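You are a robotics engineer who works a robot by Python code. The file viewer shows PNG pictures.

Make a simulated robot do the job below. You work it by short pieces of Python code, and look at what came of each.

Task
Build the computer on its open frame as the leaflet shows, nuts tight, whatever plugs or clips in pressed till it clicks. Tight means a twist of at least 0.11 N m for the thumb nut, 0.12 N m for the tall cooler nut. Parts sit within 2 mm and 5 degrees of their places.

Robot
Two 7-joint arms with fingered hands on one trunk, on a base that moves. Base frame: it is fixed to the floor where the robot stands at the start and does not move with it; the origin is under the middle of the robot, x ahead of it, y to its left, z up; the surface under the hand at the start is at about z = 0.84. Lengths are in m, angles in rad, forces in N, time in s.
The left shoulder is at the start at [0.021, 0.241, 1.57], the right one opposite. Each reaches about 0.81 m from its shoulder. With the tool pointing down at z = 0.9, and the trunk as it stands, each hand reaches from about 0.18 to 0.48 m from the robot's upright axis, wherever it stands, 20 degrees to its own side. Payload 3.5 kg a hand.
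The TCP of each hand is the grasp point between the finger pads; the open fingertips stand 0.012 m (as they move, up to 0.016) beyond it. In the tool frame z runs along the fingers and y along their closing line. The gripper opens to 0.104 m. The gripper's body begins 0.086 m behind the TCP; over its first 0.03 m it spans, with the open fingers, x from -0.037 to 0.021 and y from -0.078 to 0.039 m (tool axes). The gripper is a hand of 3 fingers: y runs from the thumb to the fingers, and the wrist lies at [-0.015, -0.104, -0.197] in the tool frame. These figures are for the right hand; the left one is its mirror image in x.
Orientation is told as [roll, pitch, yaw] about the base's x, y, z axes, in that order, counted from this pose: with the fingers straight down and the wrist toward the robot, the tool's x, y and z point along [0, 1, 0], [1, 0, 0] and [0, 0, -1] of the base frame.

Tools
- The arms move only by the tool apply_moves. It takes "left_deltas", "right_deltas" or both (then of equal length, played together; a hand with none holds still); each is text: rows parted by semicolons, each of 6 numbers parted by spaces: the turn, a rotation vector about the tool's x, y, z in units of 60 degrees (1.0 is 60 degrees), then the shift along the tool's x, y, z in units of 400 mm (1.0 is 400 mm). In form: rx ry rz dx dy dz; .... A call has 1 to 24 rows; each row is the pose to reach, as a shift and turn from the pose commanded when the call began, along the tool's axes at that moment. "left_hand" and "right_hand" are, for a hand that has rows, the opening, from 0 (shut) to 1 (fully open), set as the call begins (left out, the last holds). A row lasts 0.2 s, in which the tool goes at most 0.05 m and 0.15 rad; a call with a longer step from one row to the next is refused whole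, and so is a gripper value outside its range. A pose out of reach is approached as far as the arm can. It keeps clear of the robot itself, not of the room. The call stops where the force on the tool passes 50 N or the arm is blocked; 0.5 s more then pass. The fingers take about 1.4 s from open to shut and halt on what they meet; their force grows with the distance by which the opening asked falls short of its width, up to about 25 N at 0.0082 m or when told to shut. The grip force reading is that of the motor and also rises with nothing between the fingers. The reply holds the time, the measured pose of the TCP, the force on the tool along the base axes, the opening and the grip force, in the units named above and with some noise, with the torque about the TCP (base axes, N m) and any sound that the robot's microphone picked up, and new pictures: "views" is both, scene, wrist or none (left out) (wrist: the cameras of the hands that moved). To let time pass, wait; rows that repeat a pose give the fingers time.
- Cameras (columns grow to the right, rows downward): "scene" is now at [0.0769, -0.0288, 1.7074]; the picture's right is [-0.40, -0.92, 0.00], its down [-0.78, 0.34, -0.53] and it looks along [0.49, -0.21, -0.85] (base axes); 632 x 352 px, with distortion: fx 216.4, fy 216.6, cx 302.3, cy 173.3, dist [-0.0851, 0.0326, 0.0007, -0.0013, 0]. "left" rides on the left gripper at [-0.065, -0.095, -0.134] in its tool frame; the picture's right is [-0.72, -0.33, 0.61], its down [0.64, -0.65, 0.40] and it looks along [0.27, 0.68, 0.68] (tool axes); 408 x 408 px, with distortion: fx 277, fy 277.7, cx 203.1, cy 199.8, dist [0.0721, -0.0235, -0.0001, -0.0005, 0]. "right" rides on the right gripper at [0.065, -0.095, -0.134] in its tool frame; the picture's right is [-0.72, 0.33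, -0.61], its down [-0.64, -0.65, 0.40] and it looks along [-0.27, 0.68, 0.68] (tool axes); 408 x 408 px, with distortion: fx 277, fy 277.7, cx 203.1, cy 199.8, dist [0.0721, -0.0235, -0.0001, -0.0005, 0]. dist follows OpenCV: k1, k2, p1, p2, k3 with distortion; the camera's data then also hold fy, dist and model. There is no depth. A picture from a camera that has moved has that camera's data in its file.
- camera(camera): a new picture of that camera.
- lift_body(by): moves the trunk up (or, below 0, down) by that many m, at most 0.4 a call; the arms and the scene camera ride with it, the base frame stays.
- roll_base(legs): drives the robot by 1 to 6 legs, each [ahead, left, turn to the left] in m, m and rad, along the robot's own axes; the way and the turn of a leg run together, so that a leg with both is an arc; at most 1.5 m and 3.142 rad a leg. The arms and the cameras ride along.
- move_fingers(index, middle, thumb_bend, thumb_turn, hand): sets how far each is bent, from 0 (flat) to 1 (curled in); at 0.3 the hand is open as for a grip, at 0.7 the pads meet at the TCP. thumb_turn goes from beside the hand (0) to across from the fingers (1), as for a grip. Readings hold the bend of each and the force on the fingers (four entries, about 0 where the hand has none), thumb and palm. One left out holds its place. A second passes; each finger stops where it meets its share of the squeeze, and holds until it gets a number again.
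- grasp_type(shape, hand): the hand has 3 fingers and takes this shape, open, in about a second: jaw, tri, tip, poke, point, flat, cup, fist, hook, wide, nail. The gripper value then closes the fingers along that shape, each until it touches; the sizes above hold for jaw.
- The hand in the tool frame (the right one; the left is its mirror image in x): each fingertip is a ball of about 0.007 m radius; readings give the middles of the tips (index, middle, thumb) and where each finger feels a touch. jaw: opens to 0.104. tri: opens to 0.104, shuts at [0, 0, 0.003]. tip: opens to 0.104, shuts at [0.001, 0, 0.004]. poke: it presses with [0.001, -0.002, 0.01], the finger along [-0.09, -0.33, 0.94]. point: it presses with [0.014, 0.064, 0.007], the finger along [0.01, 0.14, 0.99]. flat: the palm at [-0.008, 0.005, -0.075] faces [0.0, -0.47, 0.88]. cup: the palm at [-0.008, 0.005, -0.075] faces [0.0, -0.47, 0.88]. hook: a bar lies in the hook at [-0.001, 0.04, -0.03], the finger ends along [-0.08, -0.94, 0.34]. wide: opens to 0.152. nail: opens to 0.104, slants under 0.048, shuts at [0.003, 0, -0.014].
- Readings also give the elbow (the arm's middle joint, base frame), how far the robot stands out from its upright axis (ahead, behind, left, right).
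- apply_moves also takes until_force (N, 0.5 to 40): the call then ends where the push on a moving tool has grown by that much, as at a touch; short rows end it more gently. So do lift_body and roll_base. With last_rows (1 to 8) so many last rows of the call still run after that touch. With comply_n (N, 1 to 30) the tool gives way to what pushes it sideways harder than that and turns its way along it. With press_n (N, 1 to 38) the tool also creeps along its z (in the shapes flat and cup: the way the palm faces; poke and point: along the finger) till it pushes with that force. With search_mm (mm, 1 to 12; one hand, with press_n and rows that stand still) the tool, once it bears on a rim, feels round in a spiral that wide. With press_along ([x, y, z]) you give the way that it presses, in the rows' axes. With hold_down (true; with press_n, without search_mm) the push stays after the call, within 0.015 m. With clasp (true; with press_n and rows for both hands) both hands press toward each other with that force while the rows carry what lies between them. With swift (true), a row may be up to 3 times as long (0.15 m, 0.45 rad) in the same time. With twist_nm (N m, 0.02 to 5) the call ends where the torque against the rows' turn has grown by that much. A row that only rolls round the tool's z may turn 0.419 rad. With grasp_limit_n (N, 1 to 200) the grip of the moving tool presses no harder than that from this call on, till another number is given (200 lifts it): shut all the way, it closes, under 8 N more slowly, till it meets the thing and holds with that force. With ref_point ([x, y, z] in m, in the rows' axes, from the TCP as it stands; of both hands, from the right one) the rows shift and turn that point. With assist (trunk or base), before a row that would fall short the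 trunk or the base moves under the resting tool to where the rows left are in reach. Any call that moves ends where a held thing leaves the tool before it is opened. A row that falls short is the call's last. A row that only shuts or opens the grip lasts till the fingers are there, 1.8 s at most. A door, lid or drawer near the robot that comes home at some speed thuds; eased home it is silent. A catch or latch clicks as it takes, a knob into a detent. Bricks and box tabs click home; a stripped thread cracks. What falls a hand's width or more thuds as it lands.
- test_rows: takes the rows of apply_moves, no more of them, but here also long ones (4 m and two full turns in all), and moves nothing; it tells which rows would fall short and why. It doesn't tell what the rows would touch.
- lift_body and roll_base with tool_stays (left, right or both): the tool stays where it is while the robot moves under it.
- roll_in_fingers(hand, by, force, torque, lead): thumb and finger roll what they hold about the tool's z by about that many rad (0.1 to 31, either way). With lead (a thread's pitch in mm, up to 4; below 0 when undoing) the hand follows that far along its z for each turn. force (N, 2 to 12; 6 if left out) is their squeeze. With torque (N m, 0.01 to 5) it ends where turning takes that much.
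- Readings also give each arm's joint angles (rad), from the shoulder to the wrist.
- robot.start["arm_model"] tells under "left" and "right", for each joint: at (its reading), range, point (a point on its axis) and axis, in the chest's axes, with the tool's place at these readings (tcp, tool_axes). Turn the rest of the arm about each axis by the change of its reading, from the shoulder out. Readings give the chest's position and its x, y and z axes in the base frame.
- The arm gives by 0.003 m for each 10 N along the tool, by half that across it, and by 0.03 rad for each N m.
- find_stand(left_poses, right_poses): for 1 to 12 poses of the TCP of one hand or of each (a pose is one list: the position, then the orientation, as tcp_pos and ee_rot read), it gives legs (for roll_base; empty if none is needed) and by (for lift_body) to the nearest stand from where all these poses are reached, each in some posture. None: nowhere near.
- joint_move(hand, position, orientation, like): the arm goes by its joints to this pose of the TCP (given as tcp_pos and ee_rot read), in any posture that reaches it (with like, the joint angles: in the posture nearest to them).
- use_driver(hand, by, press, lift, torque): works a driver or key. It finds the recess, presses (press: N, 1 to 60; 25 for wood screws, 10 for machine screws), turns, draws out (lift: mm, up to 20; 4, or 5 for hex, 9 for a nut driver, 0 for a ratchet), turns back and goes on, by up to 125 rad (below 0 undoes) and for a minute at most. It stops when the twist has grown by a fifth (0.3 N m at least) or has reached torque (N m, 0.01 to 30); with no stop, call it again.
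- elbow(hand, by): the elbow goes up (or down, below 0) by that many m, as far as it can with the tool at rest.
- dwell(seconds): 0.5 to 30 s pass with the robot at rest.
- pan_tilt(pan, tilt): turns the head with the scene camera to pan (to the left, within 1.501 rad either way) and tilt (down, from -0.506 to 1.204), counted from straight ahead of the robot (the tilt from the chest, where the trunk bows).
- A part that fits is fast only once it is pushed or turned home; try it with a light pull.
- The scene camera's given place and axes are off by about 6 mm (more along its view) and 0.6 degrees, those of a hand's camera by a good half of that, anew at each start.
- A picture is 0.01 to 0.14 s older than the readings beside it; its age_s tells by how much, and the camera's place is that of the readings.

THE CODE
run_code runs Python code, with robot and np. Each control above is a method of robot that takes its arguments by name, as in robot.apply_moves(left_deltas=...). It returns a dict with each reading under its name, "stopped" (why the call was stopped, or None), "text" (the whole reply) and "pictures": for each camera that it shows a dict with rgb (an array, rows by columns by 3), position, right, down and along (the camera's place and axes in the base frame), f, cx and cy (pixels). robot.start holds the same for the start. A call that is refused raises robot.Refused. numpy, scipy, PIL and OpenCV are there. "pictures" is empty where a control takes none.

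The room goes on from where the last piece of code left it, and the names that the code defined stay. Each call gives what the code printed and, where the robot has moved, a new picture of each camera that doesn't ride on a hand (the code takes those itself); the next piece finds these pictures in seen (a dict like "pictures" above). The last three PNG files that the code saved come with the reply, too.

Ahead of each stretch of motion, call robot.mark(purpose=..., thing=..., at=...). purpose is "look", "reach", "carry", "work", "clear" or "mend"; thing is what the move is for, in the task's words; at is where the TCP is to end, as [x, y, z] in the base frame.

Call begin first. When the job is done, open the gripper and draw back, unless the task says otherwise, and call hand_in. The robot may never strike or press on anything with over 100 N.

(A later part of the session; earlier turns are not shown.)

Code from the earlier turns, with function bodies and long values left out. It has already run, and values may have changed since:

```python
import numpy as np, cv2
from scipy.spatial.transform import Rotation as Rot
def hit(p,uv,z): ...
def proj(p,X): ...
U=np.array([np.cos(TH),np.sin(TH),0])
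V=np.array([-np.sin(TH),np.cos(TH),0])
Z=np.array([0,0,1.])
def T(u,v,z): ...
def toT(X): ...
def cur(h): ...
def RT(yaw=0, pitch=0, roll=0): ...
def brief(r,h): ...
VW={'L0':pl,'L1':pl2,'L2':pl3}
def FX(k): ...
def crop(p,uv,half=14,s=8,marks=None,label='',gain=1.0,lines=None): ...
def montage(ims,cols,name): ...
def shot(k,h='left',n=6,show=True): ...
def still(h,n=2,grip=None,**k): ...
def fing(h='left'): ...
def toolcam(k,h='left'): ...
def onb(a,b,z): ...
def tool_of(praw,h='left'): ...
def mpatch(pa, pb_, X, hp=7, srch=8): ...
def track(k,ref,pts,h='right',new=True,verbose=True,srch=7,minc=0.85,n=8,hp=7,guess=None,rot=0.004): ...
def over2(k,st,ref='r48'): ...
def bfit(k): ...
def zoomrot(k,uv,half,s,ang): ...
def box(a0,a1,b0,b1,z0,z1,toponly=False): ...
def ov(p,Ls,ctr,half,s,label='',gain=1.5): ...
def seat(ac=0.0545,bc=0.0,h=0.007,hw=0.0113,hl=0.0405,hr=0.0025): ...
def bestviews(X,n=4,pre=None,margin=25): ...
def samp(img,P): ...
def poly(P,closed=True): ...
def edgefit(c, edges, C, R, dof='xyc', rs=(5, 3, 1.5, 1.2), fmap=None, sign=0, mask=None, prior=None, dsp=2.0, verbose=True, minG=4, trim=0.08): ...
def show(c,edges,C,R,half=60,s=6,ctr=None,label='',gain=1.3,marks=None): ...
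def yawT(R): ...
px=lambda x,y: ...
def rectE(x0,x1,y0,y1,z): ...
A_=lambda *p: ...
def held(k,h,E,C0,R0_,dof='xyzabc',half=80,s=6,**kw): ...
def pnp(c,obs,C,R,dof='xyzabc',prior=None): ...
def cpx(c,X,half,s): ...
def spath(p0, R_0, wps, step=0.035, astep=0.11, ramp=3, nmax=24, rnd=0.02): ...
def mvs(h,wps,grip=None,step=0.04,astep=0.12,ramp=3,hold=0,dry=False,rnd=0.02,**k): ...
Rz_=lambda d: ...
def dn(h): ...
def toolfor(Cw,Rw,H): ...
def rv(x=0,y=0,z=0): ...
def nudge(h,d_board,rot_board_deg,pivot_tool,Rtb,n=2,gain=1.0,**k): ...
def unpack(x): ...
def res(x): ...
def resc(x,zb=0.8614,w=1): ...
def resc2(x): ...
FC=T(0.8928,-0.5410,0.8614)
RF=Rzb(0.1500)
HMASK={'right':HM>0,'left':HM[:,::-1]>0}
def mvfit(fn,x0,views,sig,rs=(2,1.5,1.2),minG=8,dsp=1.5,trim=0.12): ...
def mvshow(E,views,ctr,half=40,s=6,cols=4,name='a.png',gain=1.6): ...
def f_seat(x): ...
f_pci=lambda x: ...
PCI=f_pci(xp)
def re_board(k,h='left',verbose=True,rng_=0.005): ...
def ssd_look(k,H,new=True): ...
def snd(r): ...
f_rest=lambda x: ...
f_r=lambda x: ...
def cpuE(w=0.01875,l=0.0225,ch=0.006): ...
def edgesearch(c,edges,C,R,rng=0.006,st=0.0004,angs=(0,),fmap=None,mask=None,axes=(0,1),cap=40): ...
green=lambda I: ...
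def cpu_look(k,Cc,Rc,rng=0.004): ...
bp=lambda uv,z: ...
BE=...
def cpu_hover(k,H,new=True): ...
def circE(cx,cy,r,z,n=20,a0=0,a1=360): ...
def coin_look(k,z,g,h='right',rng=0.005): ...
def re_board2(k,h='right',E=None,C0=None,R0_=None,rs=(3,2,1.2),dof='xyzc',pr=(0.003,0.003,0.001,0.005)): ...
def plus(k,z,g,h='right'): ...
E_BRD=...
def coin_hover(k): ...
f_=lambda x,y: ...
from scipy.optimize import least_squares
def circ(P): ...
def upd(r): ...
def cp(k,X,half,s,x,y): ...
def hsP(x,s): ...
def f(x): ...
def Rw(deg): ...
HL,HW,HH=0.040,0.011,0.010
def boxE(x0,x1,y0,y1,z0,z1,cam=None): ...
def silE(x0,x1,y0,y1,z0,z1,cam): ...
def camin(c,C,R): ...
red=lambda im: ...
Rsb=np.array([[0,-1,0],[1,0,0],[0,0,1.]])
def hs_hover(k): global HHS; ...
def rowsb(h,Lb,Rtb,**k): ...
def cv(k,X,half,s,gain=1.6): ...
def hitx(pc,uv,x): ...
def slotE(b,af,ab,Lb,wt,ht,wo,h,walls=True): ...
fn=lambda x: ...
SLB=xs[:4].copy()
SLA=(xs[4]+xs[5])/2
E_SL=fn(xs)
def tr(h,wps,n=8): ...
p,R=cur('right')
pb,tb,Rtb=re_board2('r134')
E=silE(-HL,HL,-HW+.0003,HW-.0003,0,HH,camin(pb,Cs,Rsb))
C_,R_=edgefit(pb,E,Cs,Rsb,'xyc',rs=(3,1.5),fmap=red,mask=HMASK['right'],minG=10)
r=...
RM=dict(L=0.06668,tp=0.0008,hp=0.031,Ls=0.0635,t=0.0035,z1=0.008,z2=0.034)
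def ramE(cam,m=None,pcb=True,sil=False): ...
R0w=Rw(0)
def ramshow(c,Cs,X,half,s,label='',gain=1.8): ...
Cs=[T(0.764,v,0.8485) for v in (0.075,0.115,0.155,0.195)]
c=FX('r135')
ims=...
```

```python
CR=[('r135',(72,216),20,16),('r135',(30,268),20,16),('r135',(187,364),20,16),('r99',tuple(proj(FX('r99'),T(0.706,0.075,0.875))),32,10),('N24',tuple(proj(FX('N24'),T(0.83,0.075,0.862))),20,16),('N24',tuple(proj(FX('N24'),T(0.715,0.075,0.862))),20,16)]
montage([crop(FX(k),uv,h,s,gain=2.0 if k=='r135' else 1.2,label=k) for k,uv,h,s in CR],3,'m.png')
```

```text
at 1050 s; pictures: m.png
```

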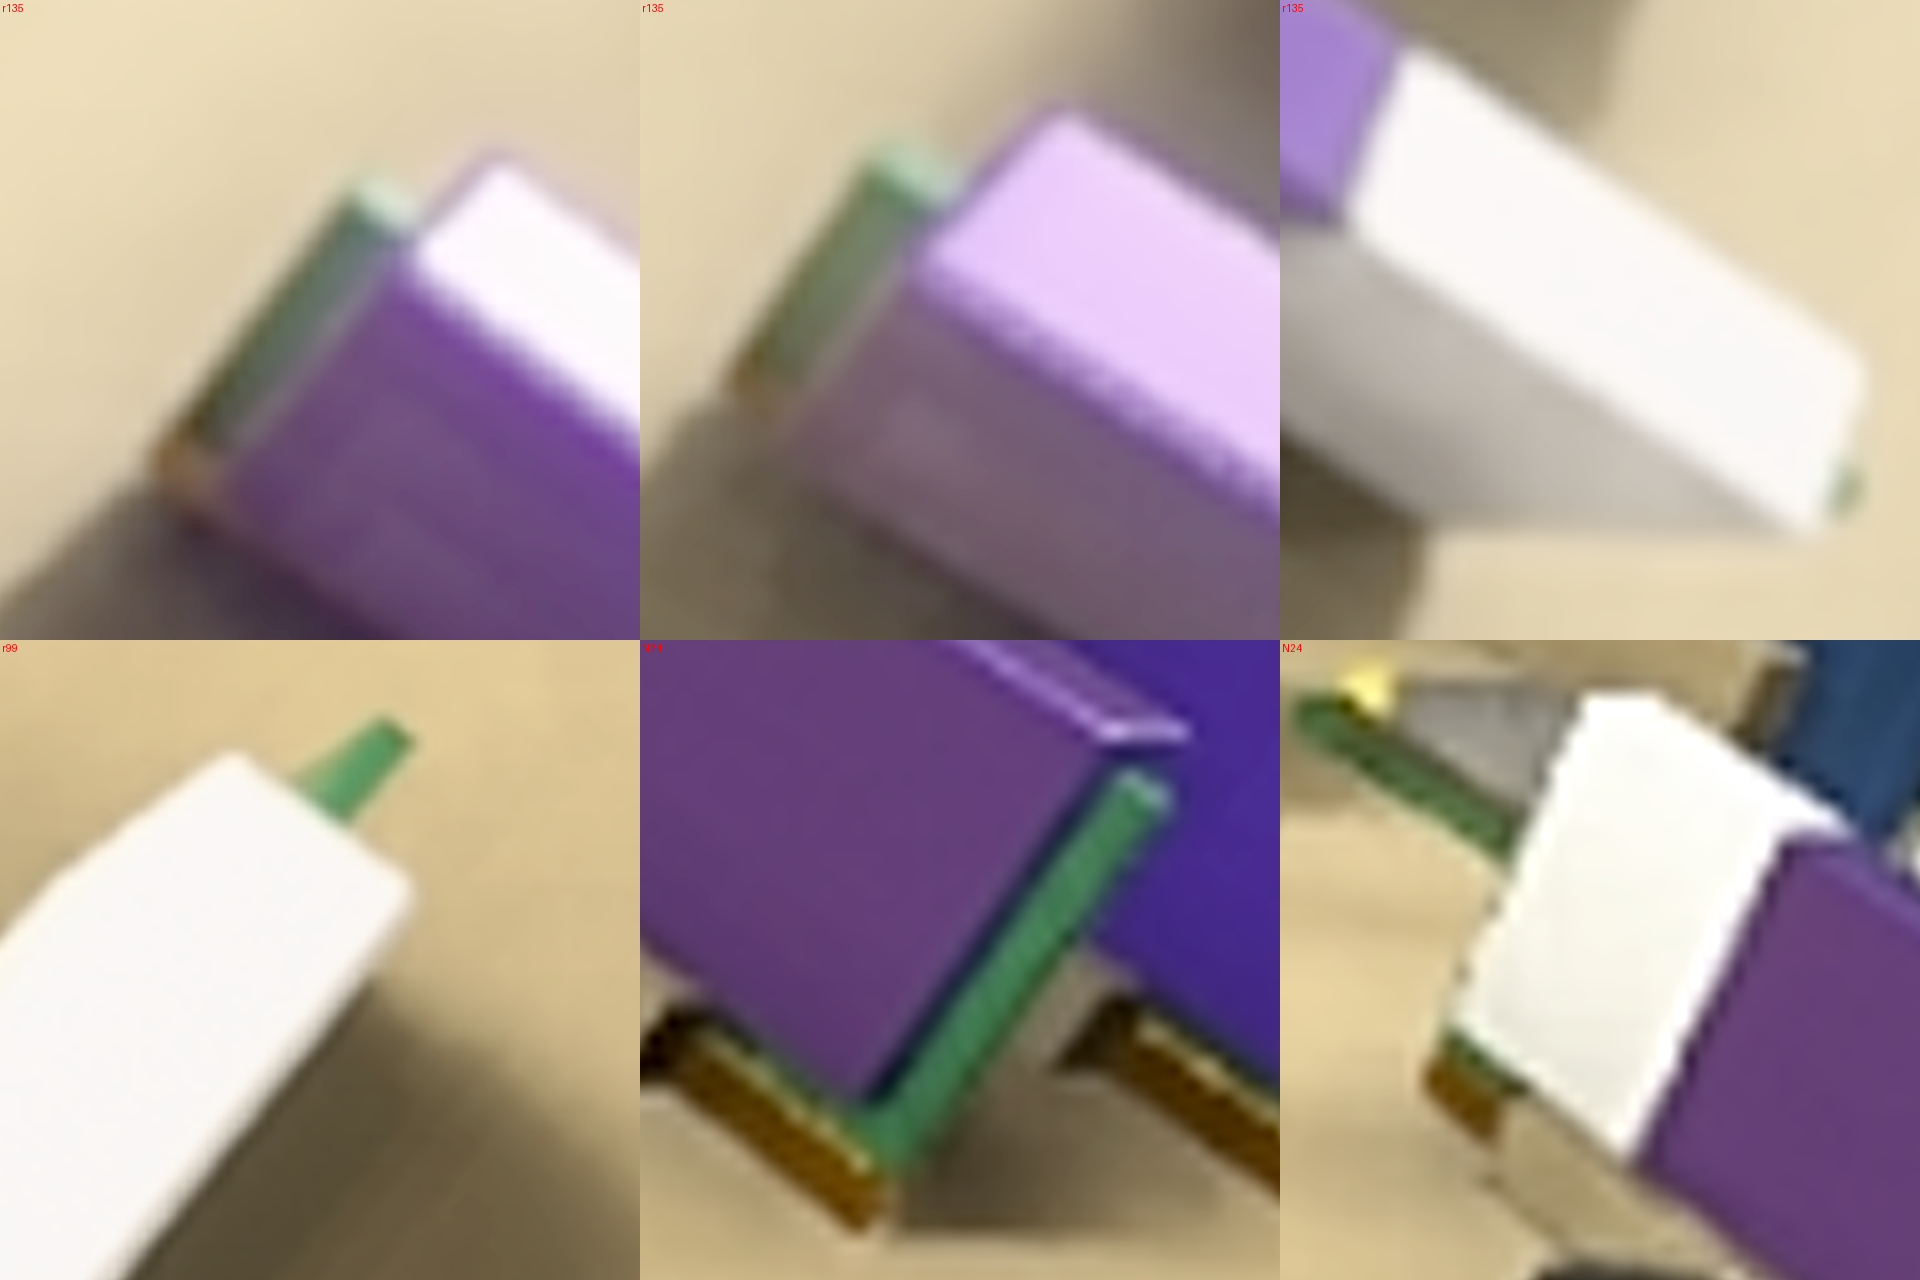

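```python
def cxy(i,x,y):
    k,uv,h,s=CR[i]; x%=640;y%=640; return k,(uv[0]-h+(x+.5)/s,uv[1]-h+(y+.5)/s)
# (crop, px, stick, kind, sx, sy, level)
OB=[(0,(497,145),0,'s',1,-1,2),(0,(398,255),0,'s',1,1,2),(0,(210,500),0,'s',1,1,1),(0,(350,190),0,'p',1,1,1),(0,(148,465),0,'p',1,1,0),
(1,(1065,98),1,'s',1,-1,2),(1,(908,262),1,'s',1,1,2),(1,(772,450),1,'s',1,1,1),(1,(865,160),1,'p',1,1,1),(1,(720,395),1,'p',1,1,0),
(2,(1872,360),1,'s',-1,-1,2),(2,(1815,540),1,'s',-1,1,2),(2,(1425,525),1,'s',-1,1,1),
(3,(232,745),0,'s',-1,-1,2),(3,(418,888),0,'s',-1,1,2),(3,(385,714),0,'p',-1,-1,1),(3,(416,740),0,'p',-1,1,1),(3,(50,880),0,'s',-1,-1,1),
(4,(1108,742),0,'s',1,-1,2),(4,(1192,735),0,'s',1,1,2),(4,(855,1108),0,'s',1,-1,1),(4,(1155,812),0,'p',1,-1,1),(4,(862,1238),0,'p',1,-1,0),
(5,(1585,695),0,'s',-1,-1,2),(5,(1655,692),0,'s',-1,1,2),(5,(1448,1020),0,'s',-1,-1,1),(5,(1422,1085),0,'p',-1,-1,0)]
names='uc v1 v2 z0 Ls t z1 z2 hp tp'.split()
def ramP(x,st,kind,sx,sy,lv):
    uc,v1,v2,z0,Ls,t,z1,z2,hp,tp=x[:10]; v=(v1,v2)[st]
    if kind=='s': return T(uc+sx*Ls,v+sy*t,z0+(z1,z2)[lv-1])
    return T(uc+sx*0.06668,v+sy*tp,z0+lv*hp)
def f(x):
    e=[]
    for i,px,*d in OB:
        k,uv=cxy(i,*px); off={'r135':np.zeros(3),'r99':x[10:13],'N24':x[13:16]}[k]
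        e+=list(proj(FX(k),ramP(x,*d)+off)-uv)
    return np.r_[e,x[10:13]/0.0015*0.3,x[13:16]/0.004*0.3,(x[3]-0.8455)/0.002*0.3]
o=least_squares(f,[0.767,0.072,0.112,0.8455,0.0625,0.0035,0.007,0.034,0.031,0.0007]+[0]*6,x_scale=0.001)
print({n:round(v*1e3,2) for n,v in zip(names,o.x)},(o.x[10:]*1e3).round(1)); print(o.fun.round(1))
```

```text
{'uc': np.float64(768.14), 'v1': np.float64(69.54), 'v2': np.float64(110.06), 'z0': np.float64(845.25), 'Ls': np.float64(63.37), 't': np.float64(3.22), 'z1': np.float64(6.35), 'z2': np.float64(33.88), 'hp': np.float64(30.83), 'tp': np.float64(0.54)} [ 1.   2.2  4.3  2.1  5.3 -0.3]
[ 0.3  0.2  0.   0.1 -0.3 -0.2 -0.1 -0.  -0.4 -0.5 -0.4  0.7  0.2  0.2 -0.3  0.4  0.1  0.5 -0.3 -0.5 -0.2 -0.3  0.2 -0.7  1.5 -0.3 -0.7  0.3  0.4  0.7 -0.4
 -0.1 -0.4 -0.4  1.2 -0.7  0.6 -0.7  0.1 -0.3 -0.6  0.8  0.4 -0.4 -0.3 -0.3  0.3 -0.1  0.   0.4 -0.3  0.8 -0.4  0.3  0.2  0.4  0.9  0.2  0.4 -0.  -0. ]
at 1050 s; pictures: none, as the robot has not moved
```

```python
RM=dict(L=0.06668,tp=0.0006,hp=0.031,Ls=0.0633,t=0.0034,z1=0.0064,z2=0.034)
def ramE2(cam,m=RM):
    """edges used for fitting: spreader top face, near bottom, near end edges, PCB end"""
    sy=np.sign(cam[1]); t=m['t'];Ls=m['Ls'];E=[]
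    for x0_,x1_ in ((-Ls,-0.02),(-0.02,0.02),(0.02,Ls)):
        E+=[(A_(x0_,-sy*t,m['z2']),A_(x1_,-sy*t,m['z2'])),(A_(x0_,sy*t,m['z2']),A_(x1_,sy*t,m['z2'])),(A_(x0_,sy*t,m['z1']),A_(x1_,sy*t,m['z1']))]
    for s in (-1,1):
        E+=[(A_(s*Ls,-t,m['z2']),A_(s*Ls,t,m['z2'])),(A_(s*Ls,sy*t,m['z1']),A_(s*Ls,sy*t,m['z2']))]
        if s*cam[0]>0.03: E+=[(A_(s*m['L'],sy*m['tp'],0),A_(s*m['L'],sy*m['tp'],m['hp']))]
    return E
def jawmask(k):
    """hand silhouette in the jaw shape (fixed polygon, generous)"""
    M=np.zeros((408,408),np.uint8)
    cv2.fillPoly(M,[np.array([(408,120),(280,125),(225,160),(192,200),(180,235),(165,262),(160,300),(200,325),(250,335),(345,300),(408,390)],np.int32)],1)
    return M>0
JM=jawmask(0)
C1=T(0.7681,0.0695,0.8453)
c=FX('r135'); C1,R1=edgefit(c,ramE2(camin(c,C1,R0w)),C1,R0w,'xyc',rs=(2,1.2),mask=JM,minG=8,prior=[0.002,0.002,0.01]); print(toT(C1))
C2=T(0.7681,0.110,0.8453); C2,R2=edgefit(c,ramE2(camin(c,C2,R0w)),C2,R0w,'xyc',rs=(2,1.2),mask=JM,minG=8,prior=[0.002,0.002,0.01]); print(toT(C2))
pg=C1+0.033*Z+0.001*U-0.0008*V
r=mvs('right',[(pg+0.018*Z,RT(90)),(pg,RT(90))],step=0.015,ramp=1,until_force=3)
c=shot('r136','right',n=8)
Cn,Rn=edgefit(c,ramE2(camin(c,C1,R1)),C1,R1,'xyc',rs=(4,2,1.2),mask=JM,minG=8,prior=[0.003,0.003,0.01])
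pt,Rt=tool_of(VW['r136'],'right'); print('tool in stick frame',(Rn.T@(pt-Cn)*1e3).round(1),(Rn.T@Rt).round(3))
show(c,ramE(camin(c,Cn,Rn)),Cn,Rn,80,6,ctr=(0.02,0,0.02),gain=1.8).save('m.png')
```

```text
edgefit n 182/286 med 0.13 px; shift [0.  0.2 0. ] turn [ 0.    0.   -0.18] per edge [None, None, 0.1, -1.0, -0.1, 0.1, -1.0, 0.1, 0.1, None, None, -0.5, -1.0, -0.0]
[0.7681 0.0697 0.8453]
edgefit n 331/333 med 0.22 px; shift [0.1 0.1 0. ] turn [ 0.    0.   -0.29] per edge [-0.2, 0.1, 0.1, -0.3, -0.3, 0.1, -0.7, 0.7, 0.1, -0.0, -0.0, -0.4, -1.0, -0.2]
[0.7682 0.1101 0.8453]
right T [0.7707 0.0667 0.8789] F [-0.3 -0.7  0.5] w 0.0222 gf 0.0 | stop: None | right joints allow a turn about the tool's z of: [1.571, -2.443]
   err mm [ 1.5 -2.1  0.6] deg 0.1
edgefit n 112/348 med 0.15 px; shift [-0.9  1.2  0. ] turn [0.   0.   0.06] per edge [None, None, None, None, None, 0.0, None, -0.2, 0.1, None, -1.0, -0.3, 0.1, -0.1]
tool in stick frame [ 2.4 -4.7 31.6] [[ 1.     0.005  0.   ]
 [ 0.005 -1.    -0.002]
 [ 0.     0.002 -1.   ]]
at 1053 s; pictures: scene, l.png, m.png
```

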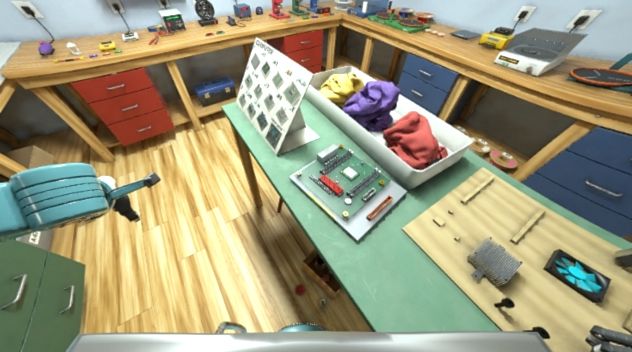

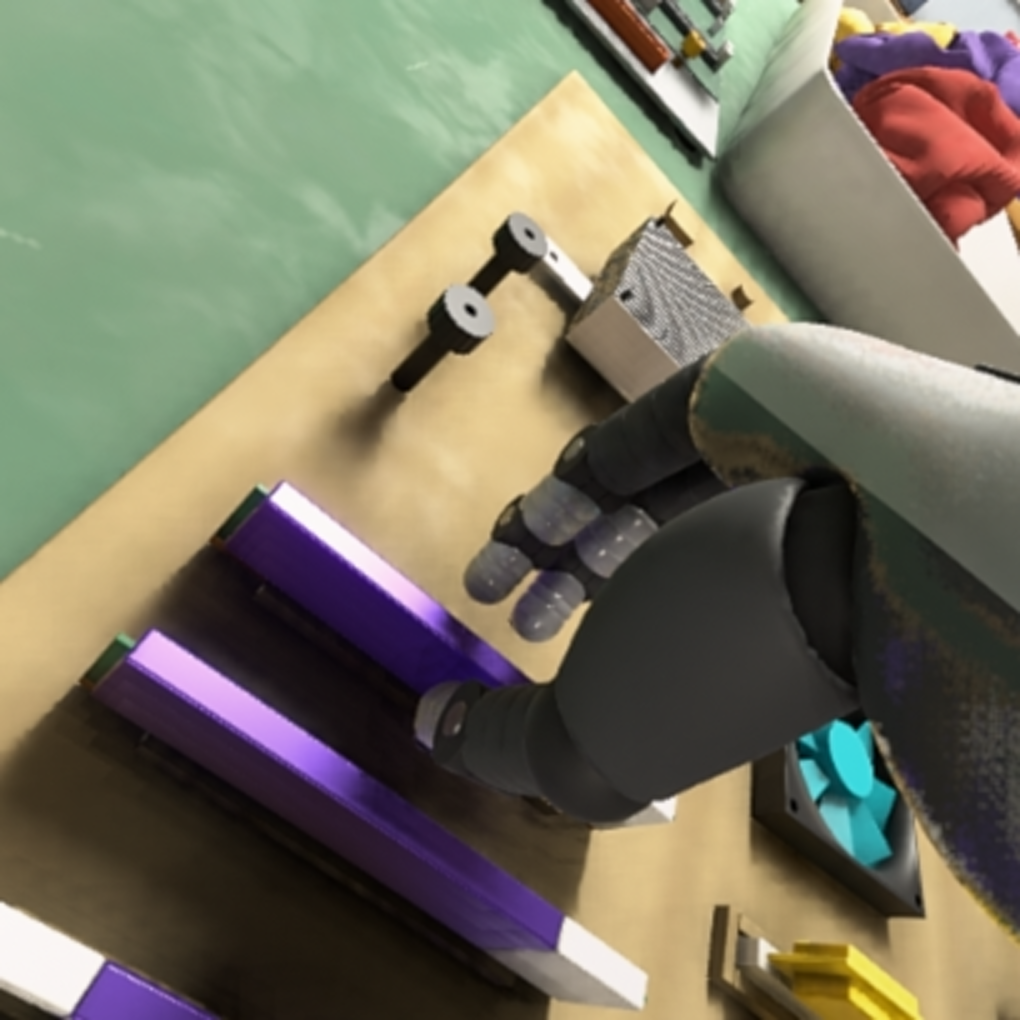

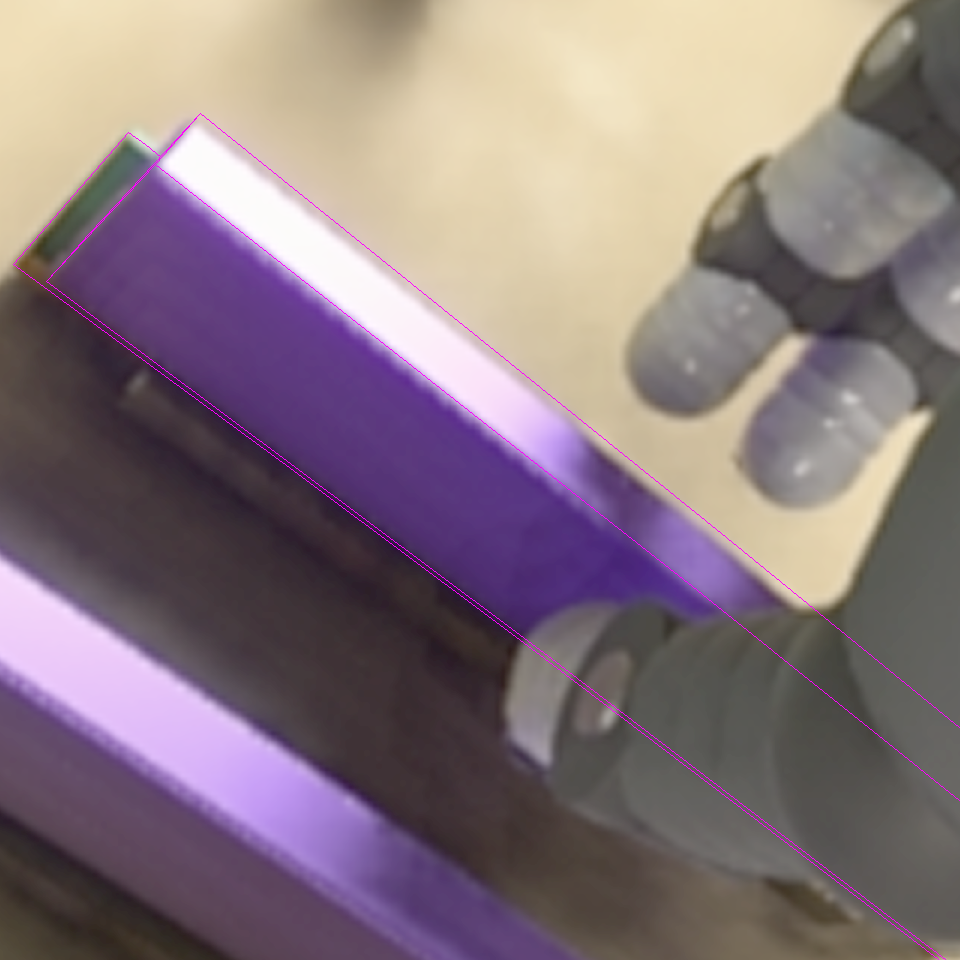

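```python
Rts=Rn.T@Rt
r=rowsb('right',[(-0.8,1.7,0.3),(-1.5,3.4,0.6)],Rts)
r=still('right',n=4,grip=0.0,grasp_limit_n=14); fing('right'); print(r['right_touch'])
c=shot('r137','right',n=8)
Cn2,Rn2=edgefit(c,ramE2(camin(c,Cn,Rn)),Cn,Rn,'xyc',rs=(4,2,1.2),mask=JM,minG=8,prior=[0.003,0.003,0.01])
pt,Rt=tool_of(VW['r137'],'right'); print('tool in stick frame',(Rn2.T@(pt-Cn2)*1e3).round(1),(Rn2.T@Rt).round(3))
show(c,ramE(camin(c,Cn2,Rn2)),Cn2,Rn2,125,6,ctr=(0.0,0,0.02),gain=1.8).save('m.png')
```

```text
right T [0.7675 0.0685 0.8788] F [-0.3  0.5 -0.4] w 0.0222 gf 0.0 | stop: None | right joints allow a turn about the tool's z of: [1.571, -2.443]
right T [0.7671 0.0689 0.8786] F [ 0.5 -1.2 -0.8] w 0.0007 gf 14.3 | stop: None | right joints allow a turn about the tool's z of: [1.571, -2.443]
  tips [[0.0041, 0.006, 0.0054], [-0.0108, 0.0069, 0.0045], [0.0, -0.0095, 0.0031]] forces [11.1, 3.7, 0.1, 0.0, 14.0, 0.0] torque [-0.01 -0.03  0.  ]
[[0.0046, 0.0019, 0.0051], [-0.0115, 0.0012, 0.0032], [0.0004, -0.0049, 0.003]]
edgefit n 116/343 med 0.07 px; shift [-1.4 -0.9  0. ] turn [ 0.    0.   -0.17] per edge [None, None, None, None, None, -0.0, -1.2, 0.0, -0.0, None, None, -0.5, -1.1, -0.0]
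tool in stick frame [ 2.2 -0.5 34.1] [[ 1.     0.006  0.   ]
 [ 0.006 -1.    -0.003]
 [ 0.     0.003 -1.   ]]
at 1055 s; pictures: scene, l.png, m.png
```

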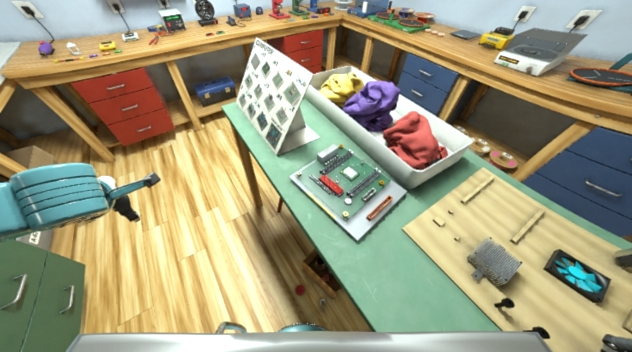

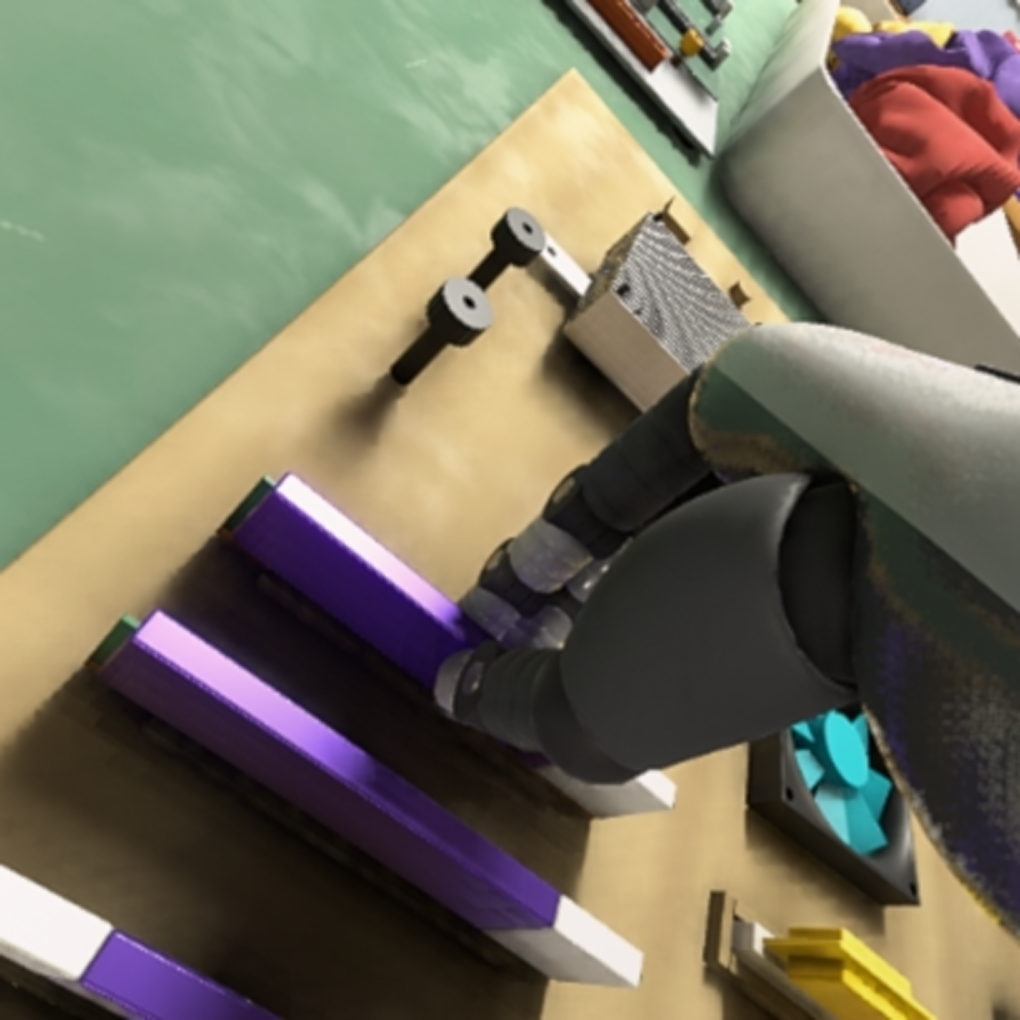

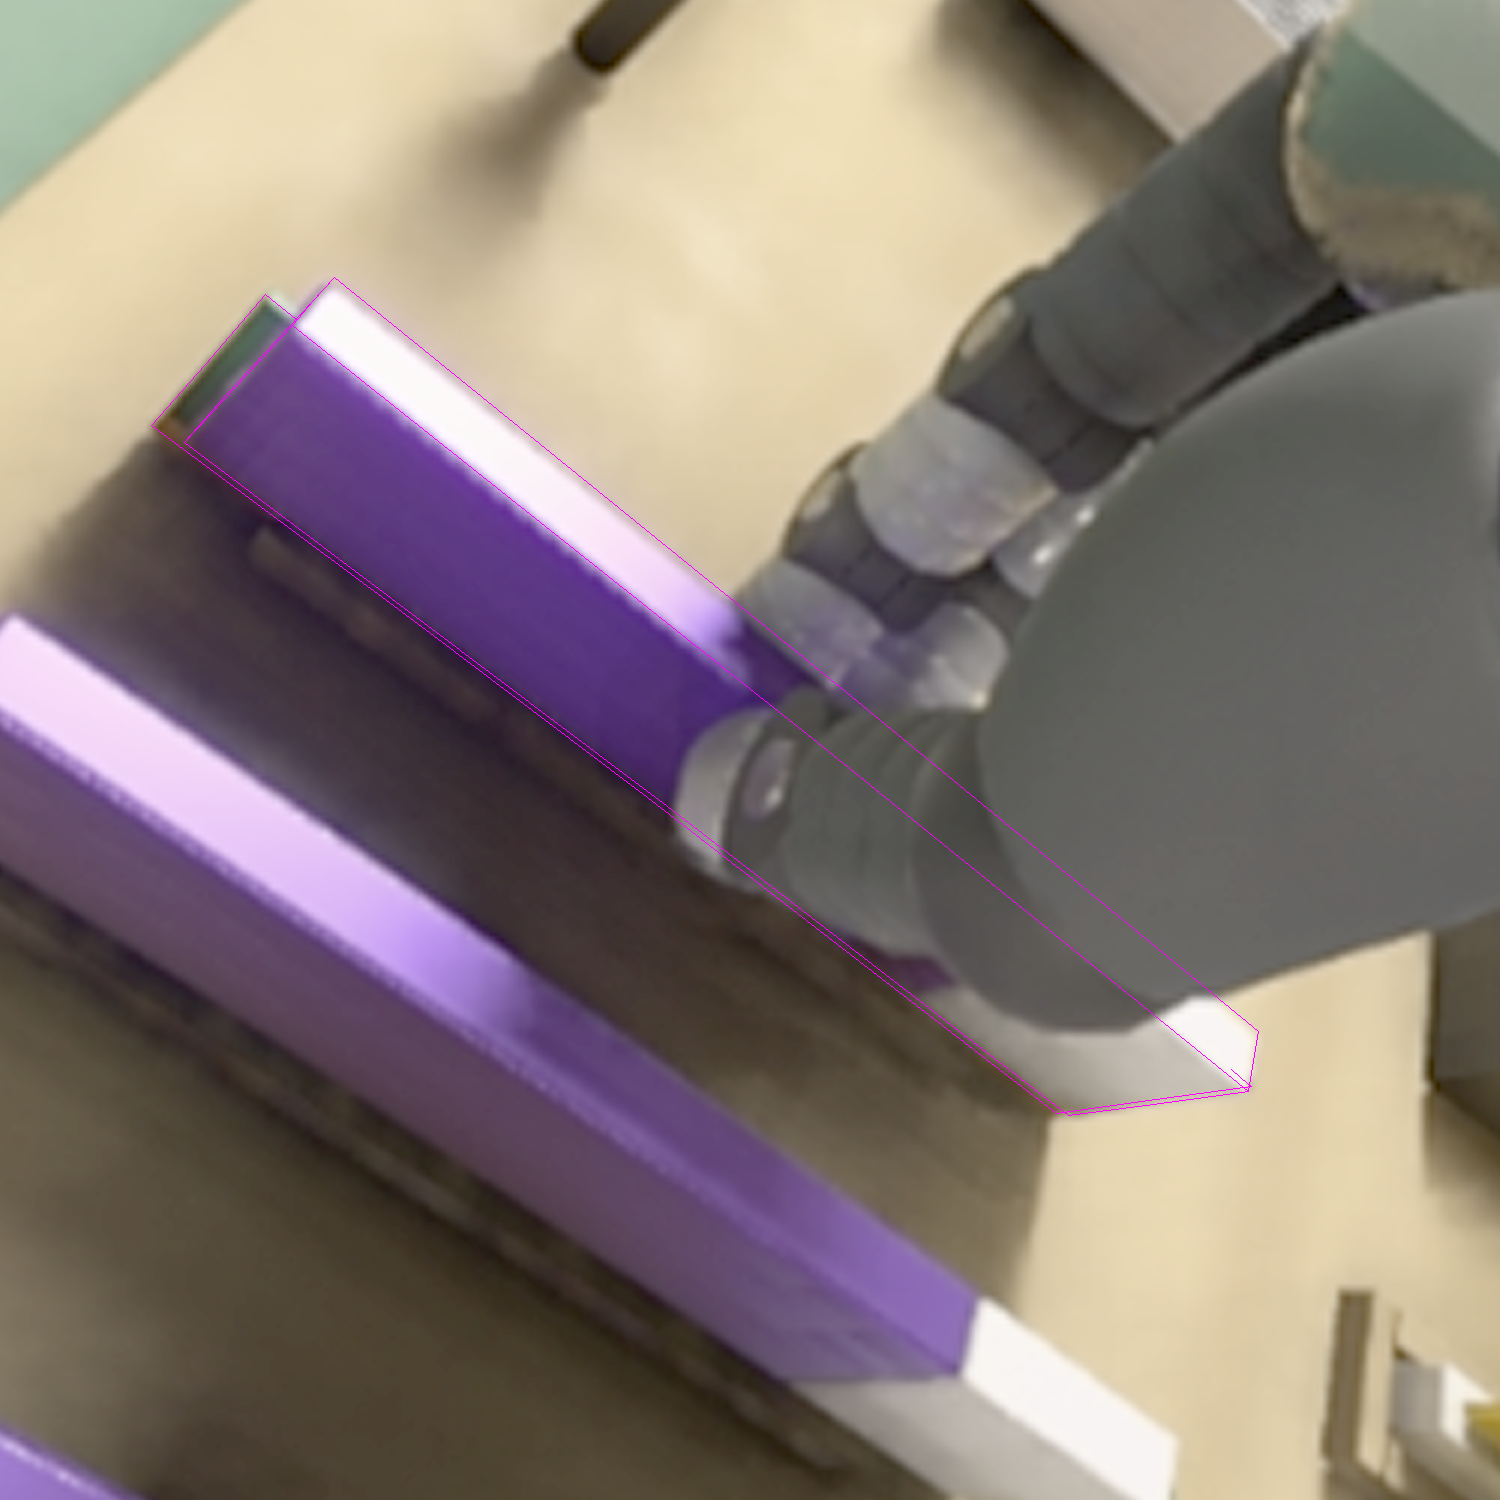

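```python
RM=dict(L=0.06668,tp=0.0006,hp=0.031,Ls=0.0633,t=0.0032,z1=0.0064,z2=0.034)
def ramE2(cam,m=None):
    m=m or RM; sy=np.sign(cam[1]); t=m['t'];Ls=m['Ls'];E=[]
    for x0_,x1_ in ((-Ls,-0.04),(-0.04,0.0),(0.0,0.03),(0.03,Ls)):
        E+=[(A_(x0_,-sy*t,m['z2']),A_(x1_,-sy*t,m['z2'])),(A_(x0_,sy*t,m['z2']),A_(x1_,sy*t,m['z2'])),(A_(x0_,sy*t,m['z1']),A_(x1_,sy*t,m['z1']))]
    for s in (-1,1):
        E+=[(A_(s*Ls,-t,m['z2']),A_(s*Ls,t,m['z2'])),(A_(s*Ls,sy*t,m['z1']),A_(s*Ls,sy*t,m['z2']))]
        if s*cam[0]>0.03: E+=[(A_(s*m['L'],sy*m['tp'],0),A_(s*m['L'],sy*m['tp'],m['hp']))]
    return E
M=np.zeros((408,408),np.uint8)
cv2.fillPoly(M,[np.round(np.array([(1020,360),(790,312),(715,338),(683,370),(578,458),(543,485),(528,515),(478,555),(448,603),(462,642),(428,665),(424,708),(476,745),(536,766),(588,796),(644,788),(752,753),(856,720),(1020,950)])/2.5).astype(np.int32)],1); JC=M>0
def ram_in_hand(k,H0,dof='xyzabc',pr=(0.002,0.0005,0.002,0.03,0.03,0.03),rs=(3,2,1.2)):
    pc=toolcam(k,'right'); pr=[pr['xyzabc'.index(d)] for d in dof]
    return edgefit(pc,ramE2(camin(pc,*H0)),*H0,dof,rs=rs,mask=JC,minG=6,prior=pr)
HR=(Rt.T@(Cn2-pt),Rt.T@Rn2); HR=ram_in_hand('r137',HR); print((HR[0]*1e3).round(1),np.degrees(Rot.from_matrix(HR[1]@np.diag([1,-1,-1])).as_rotvec()).round(2))
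def ram_carry(i,H,z=0.023,dry=False):
    pw,Rw_=toolfor(onb(SLA,SLB[i],z),RF,H); p,R=cur('right')
    wps=[(p+0.03*Z,R),(p+0.065*Z-0.02*V,R),(T(0.785,-0.10,0.953),RT(92)),(T(0.825,-0.28,0.953),RT(95)),(T(0.86,-0.42,0.953),RT(97)),(pw+0.03*Z+0.015*V,Rw_),(pw,Rw_)]
    robot.mark(purpose='carry',thing='RAM stick',at=list(pw-(z-0.001)*Z))
    return mvs('right',wps,step=0.046,dry=dry)
print(ram_carry(0,HR,dry=True))
```

```text
edgefit n 209/339 med 0.21 px; shift [-0.2 -0.4 -1.2] turn [-0.04  1.49 -0.88] per edge [None, -0.2, 0.1, None, None, -0.9, -0.4, 0.2, 0.1, -0.3, 0.4, -0.0, -0.0, 0.0, -0.1, -0.5, 0.2]
[-2.4 -0.2 35.3] [ 0.14 -1.5   1.23]
rows 19 max step 0.046 0.015 every row is in reach
True
at 1055 s; pictures: scene
```

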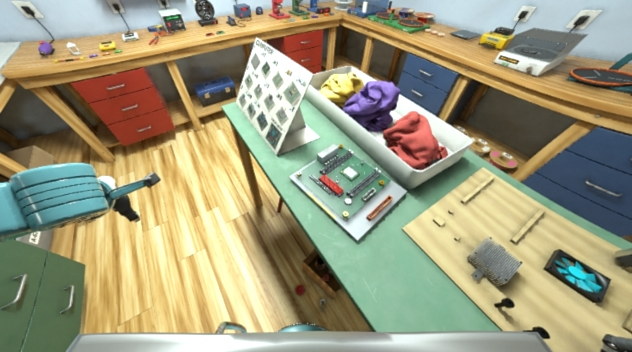

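```python
HR=(Rt.T@(Cn2-pt),Rt.T@Rn2); HR=ram_in_hand('r137',HR,'xyc'); print((HR[0]*1e3).round(1),np.degrees(Rot.from_matrix(HR[1]@np.diag([1,-1,-1])).as_rotvec()).round(2))
r=ram_carry(0,HR); fing('right')
def ram_hover(k,i,H0,dof='xyc',E=None):
    shot(k,'right',n=8); H=ram_in_hand(k,H0,dof)
    pb,tb,Rtb=re_board2(k,E=E)
    Cb=tb+Rtb@H[0]; Rb=Rtb@H[1]; rot=np.degrees(Rot.from_matrix(Rb).as_rotvec())
    e=lambda s:((Cb+Rb@A_(s*RM['L'],0,0)-A_(SLA+s*RM['L'],SLB[i],0))*1e3).round(1)
    print('stick-slot',((Cb-A_(SLA,SLB[i],0))*1e3).round(1),'rot',rot.round(2),'front',e(1),'back',e(-1))
    pc=toolcam(k,'right'); Eb=[(Cb+Rb@A,Cb+Rb@B) for A,B in ramE(camin(pc,*H))]
    ims=[]
    for X in ((0.033,SLB[i],0.022),(-0.092,SLB[i],0.025)):
        ims+=[show(pb,Eb+E_SL,np.zeros(3),np.eye(3),34,12,ctr=X,gain=1.6),crop(pb,proj(pb,A_(*X)),34,12,gain=1.6)]
    montage(ims,2,'m.png')
    return H,Cb,Rb,Rtb,rot
H,Cb,Rb,Rtb,rot=ram_hover('r138',0,HR)
```

```text
edgefit n 203/339 med 0.10 px; shift [0.  0.3 0. ] turn [ 0.    0.   -0.04] per edge [None, -0.2, 0.1, None, None, -0.9, -0.7, -0.0, 0.1, -0.7, 0.1, 0.0, 0.3, 0.1, -0.5, -1.0, -0.0]
[-2.2 -0.9 34.1] [ 0.18 -0.    0.4 ]
right T [ 0.8753 -0.6026  0.9158] F [0.6 0.5 0. ] w 0.0008 gf 14.8 | stop: None | right joints allow a turn about the tool's z of: [1.92, -0.698]
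   err mm [ 1.4  2.7 -2.7] deg 0.34
  tips [[0.0041, 0.006, 0.0054], [-0.0111, 0.0072, 0.0029], [0.0, -0.0095, 0.0031]] forces [10.4, 4.0, 0.0, 0.1, 14.2, 0.1] torque [-0.02  0.03  0.  ]
edgefit n 182/339 med 0.26 px; shift [-0.8  0.6  0. ] turn [0.   0.   1.14] per edge [None, 1.0, 0.1, None, None, None, -0.1, 0.6, 0.0, -0.3, 0.3, -0.2, None, 0.6, -0.1, -0.7, 0.3]
edgefit n 150/336 med 0.10 px; shift [-1.5  4.1  5.4] turn [0.   0.   0.42] 
stick-slot [ 2.9  0.8 16.3] rot [-0.17  0.19  0.56] front [ 2.9  1.5 16.1] back [ 2.9  0.2 16.5]
at 1059 s; pictures: scene, l.png, m.png
```

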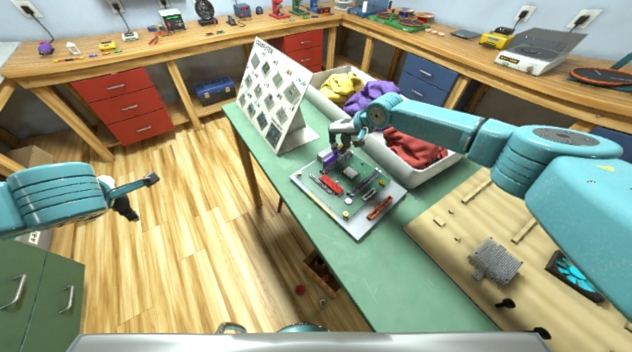

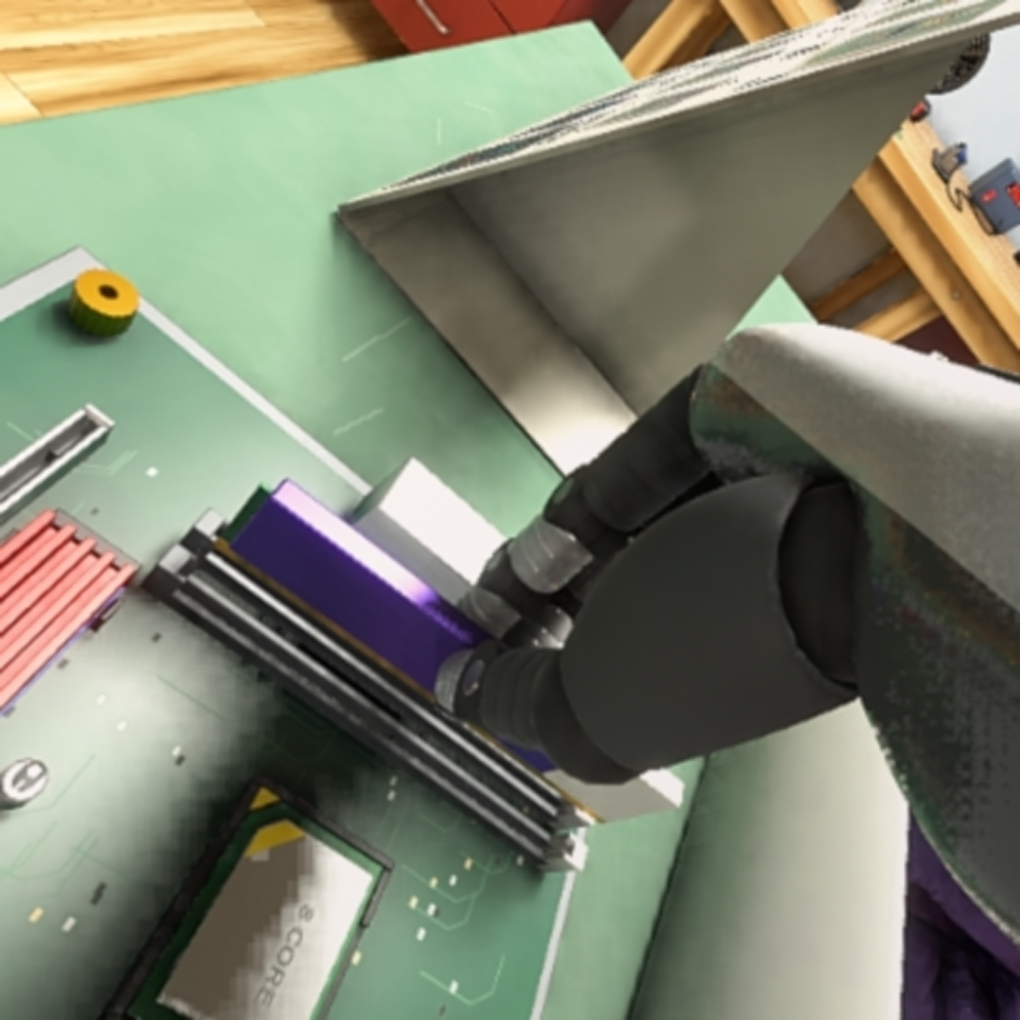

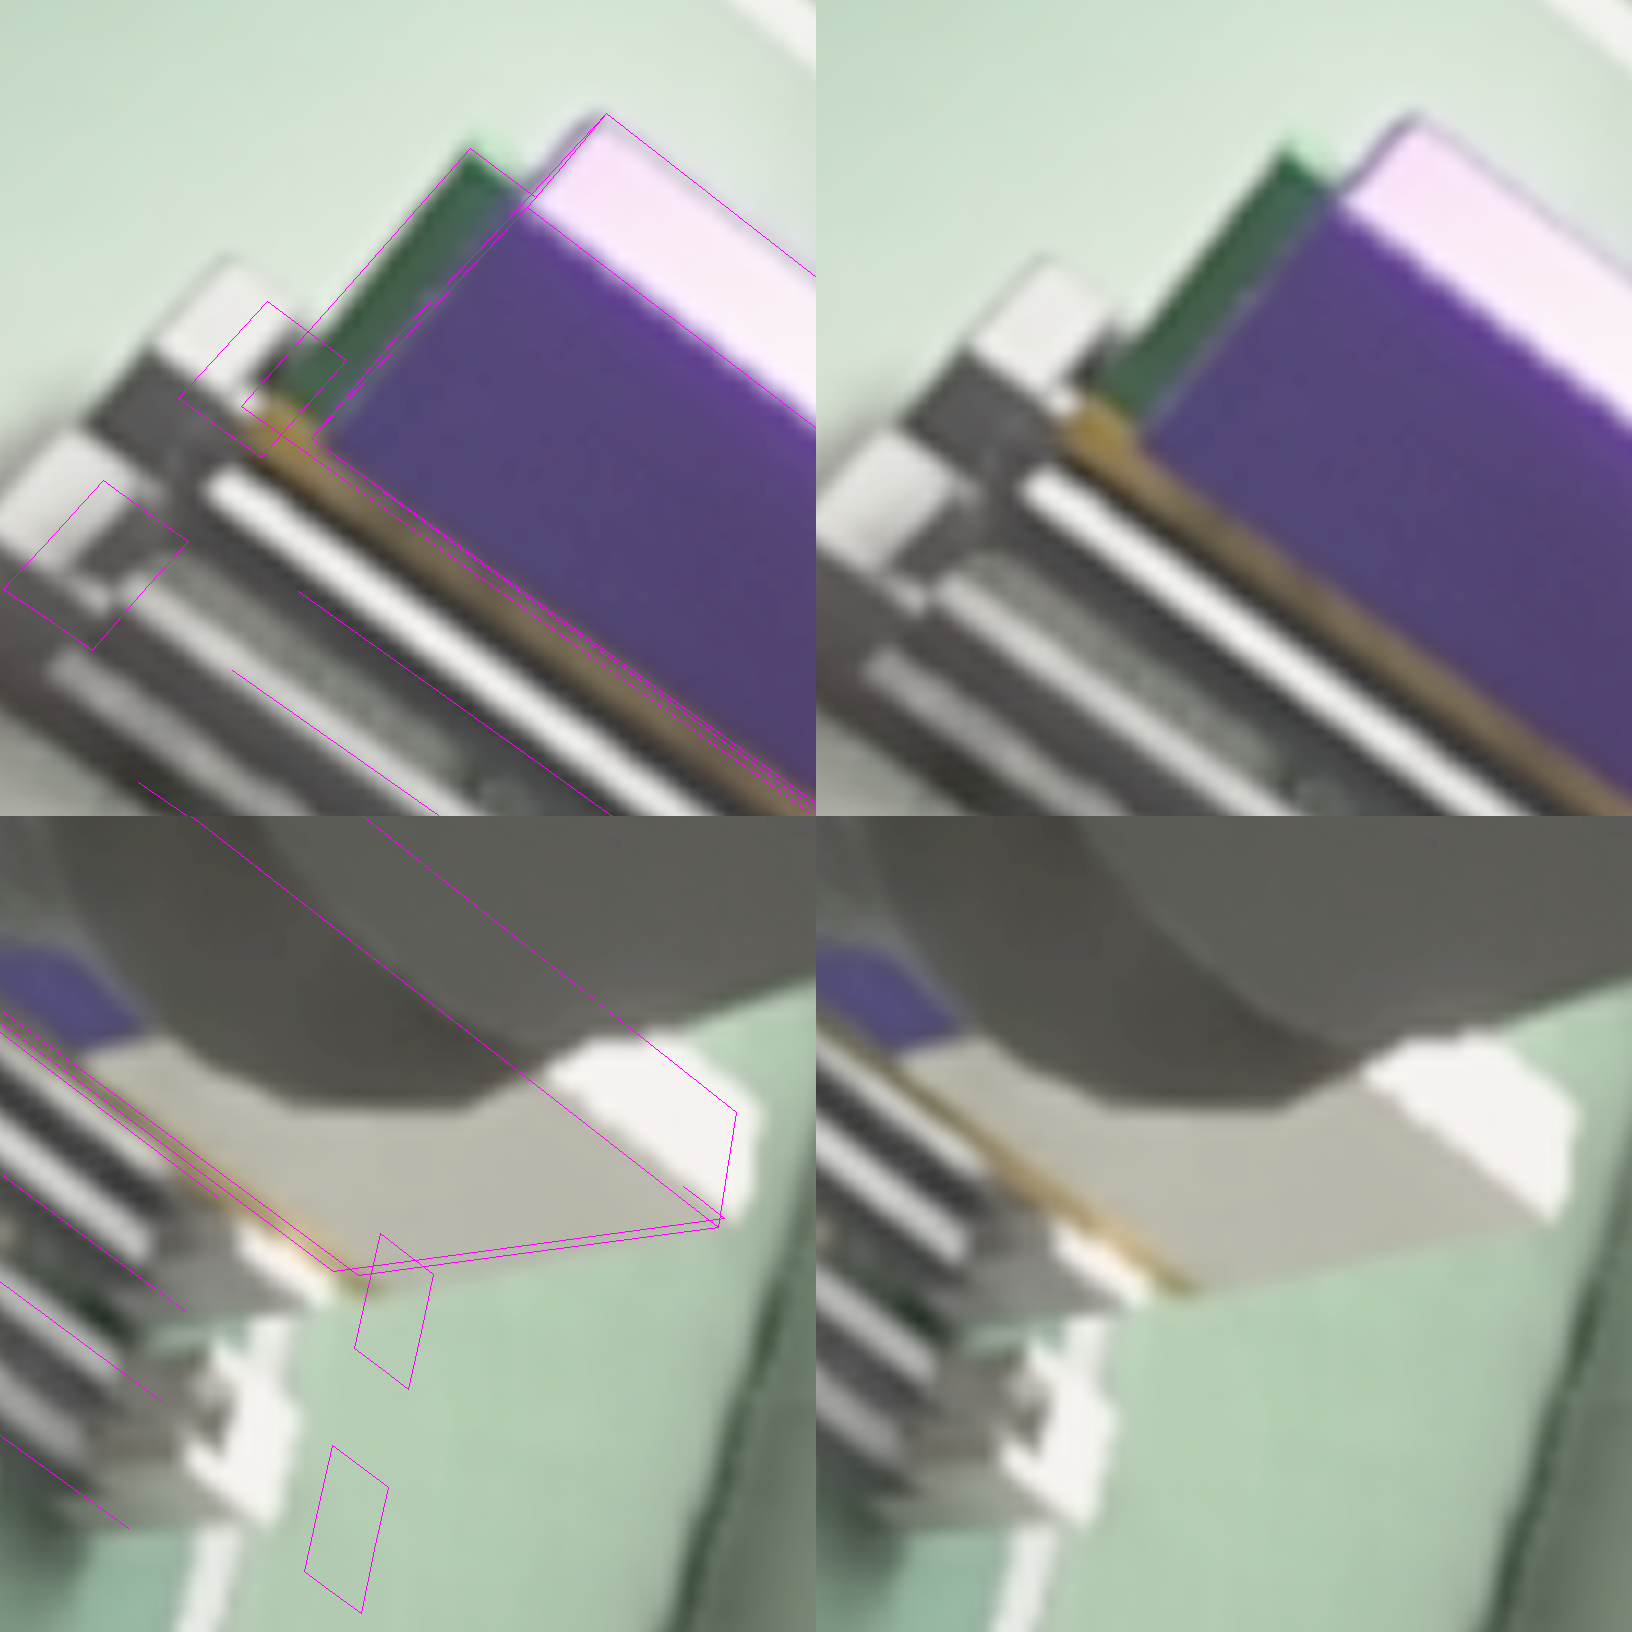

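```python
print(len(E_BRD),len(PCI),len(BE))
c=FX('r138')
try:
    pb1,tb1,Rtb1,o=re_board('r138','right'); print((tb1*1e3).round(1))
except Exception as e: print('dots failed',e)
pt,Rt=tool_of(VW['r138'],'right'); print('kin',(RF.T@(pt-FC)*1e3).round(1))
montage([show(c,E_BRD+E_SL,FC+0.0005*Z,RF,204,2.4,ctr=RF.T@(hit(c,np.array([[204,204.]]),0.862).ravel()-FC),gain=1.3),show(pb1,E_BRD+E_SL,np.zeros(3),np.eye(3),204,2.4,ctr=hit(pb1,np.array([[204,204.]]),0.0).ravel(),gain=1.3)],2,'m.png')
```

```text
55 4 24
board: shift [1.8 0.3 0.2] turn [-0.01  0.03 -0.06] n 12/25 rms 0.14
[-27.6 -56.4  56.1]
kin [-25.7 -56.3  56.3]
at 1059 s; pictures: m.png
```

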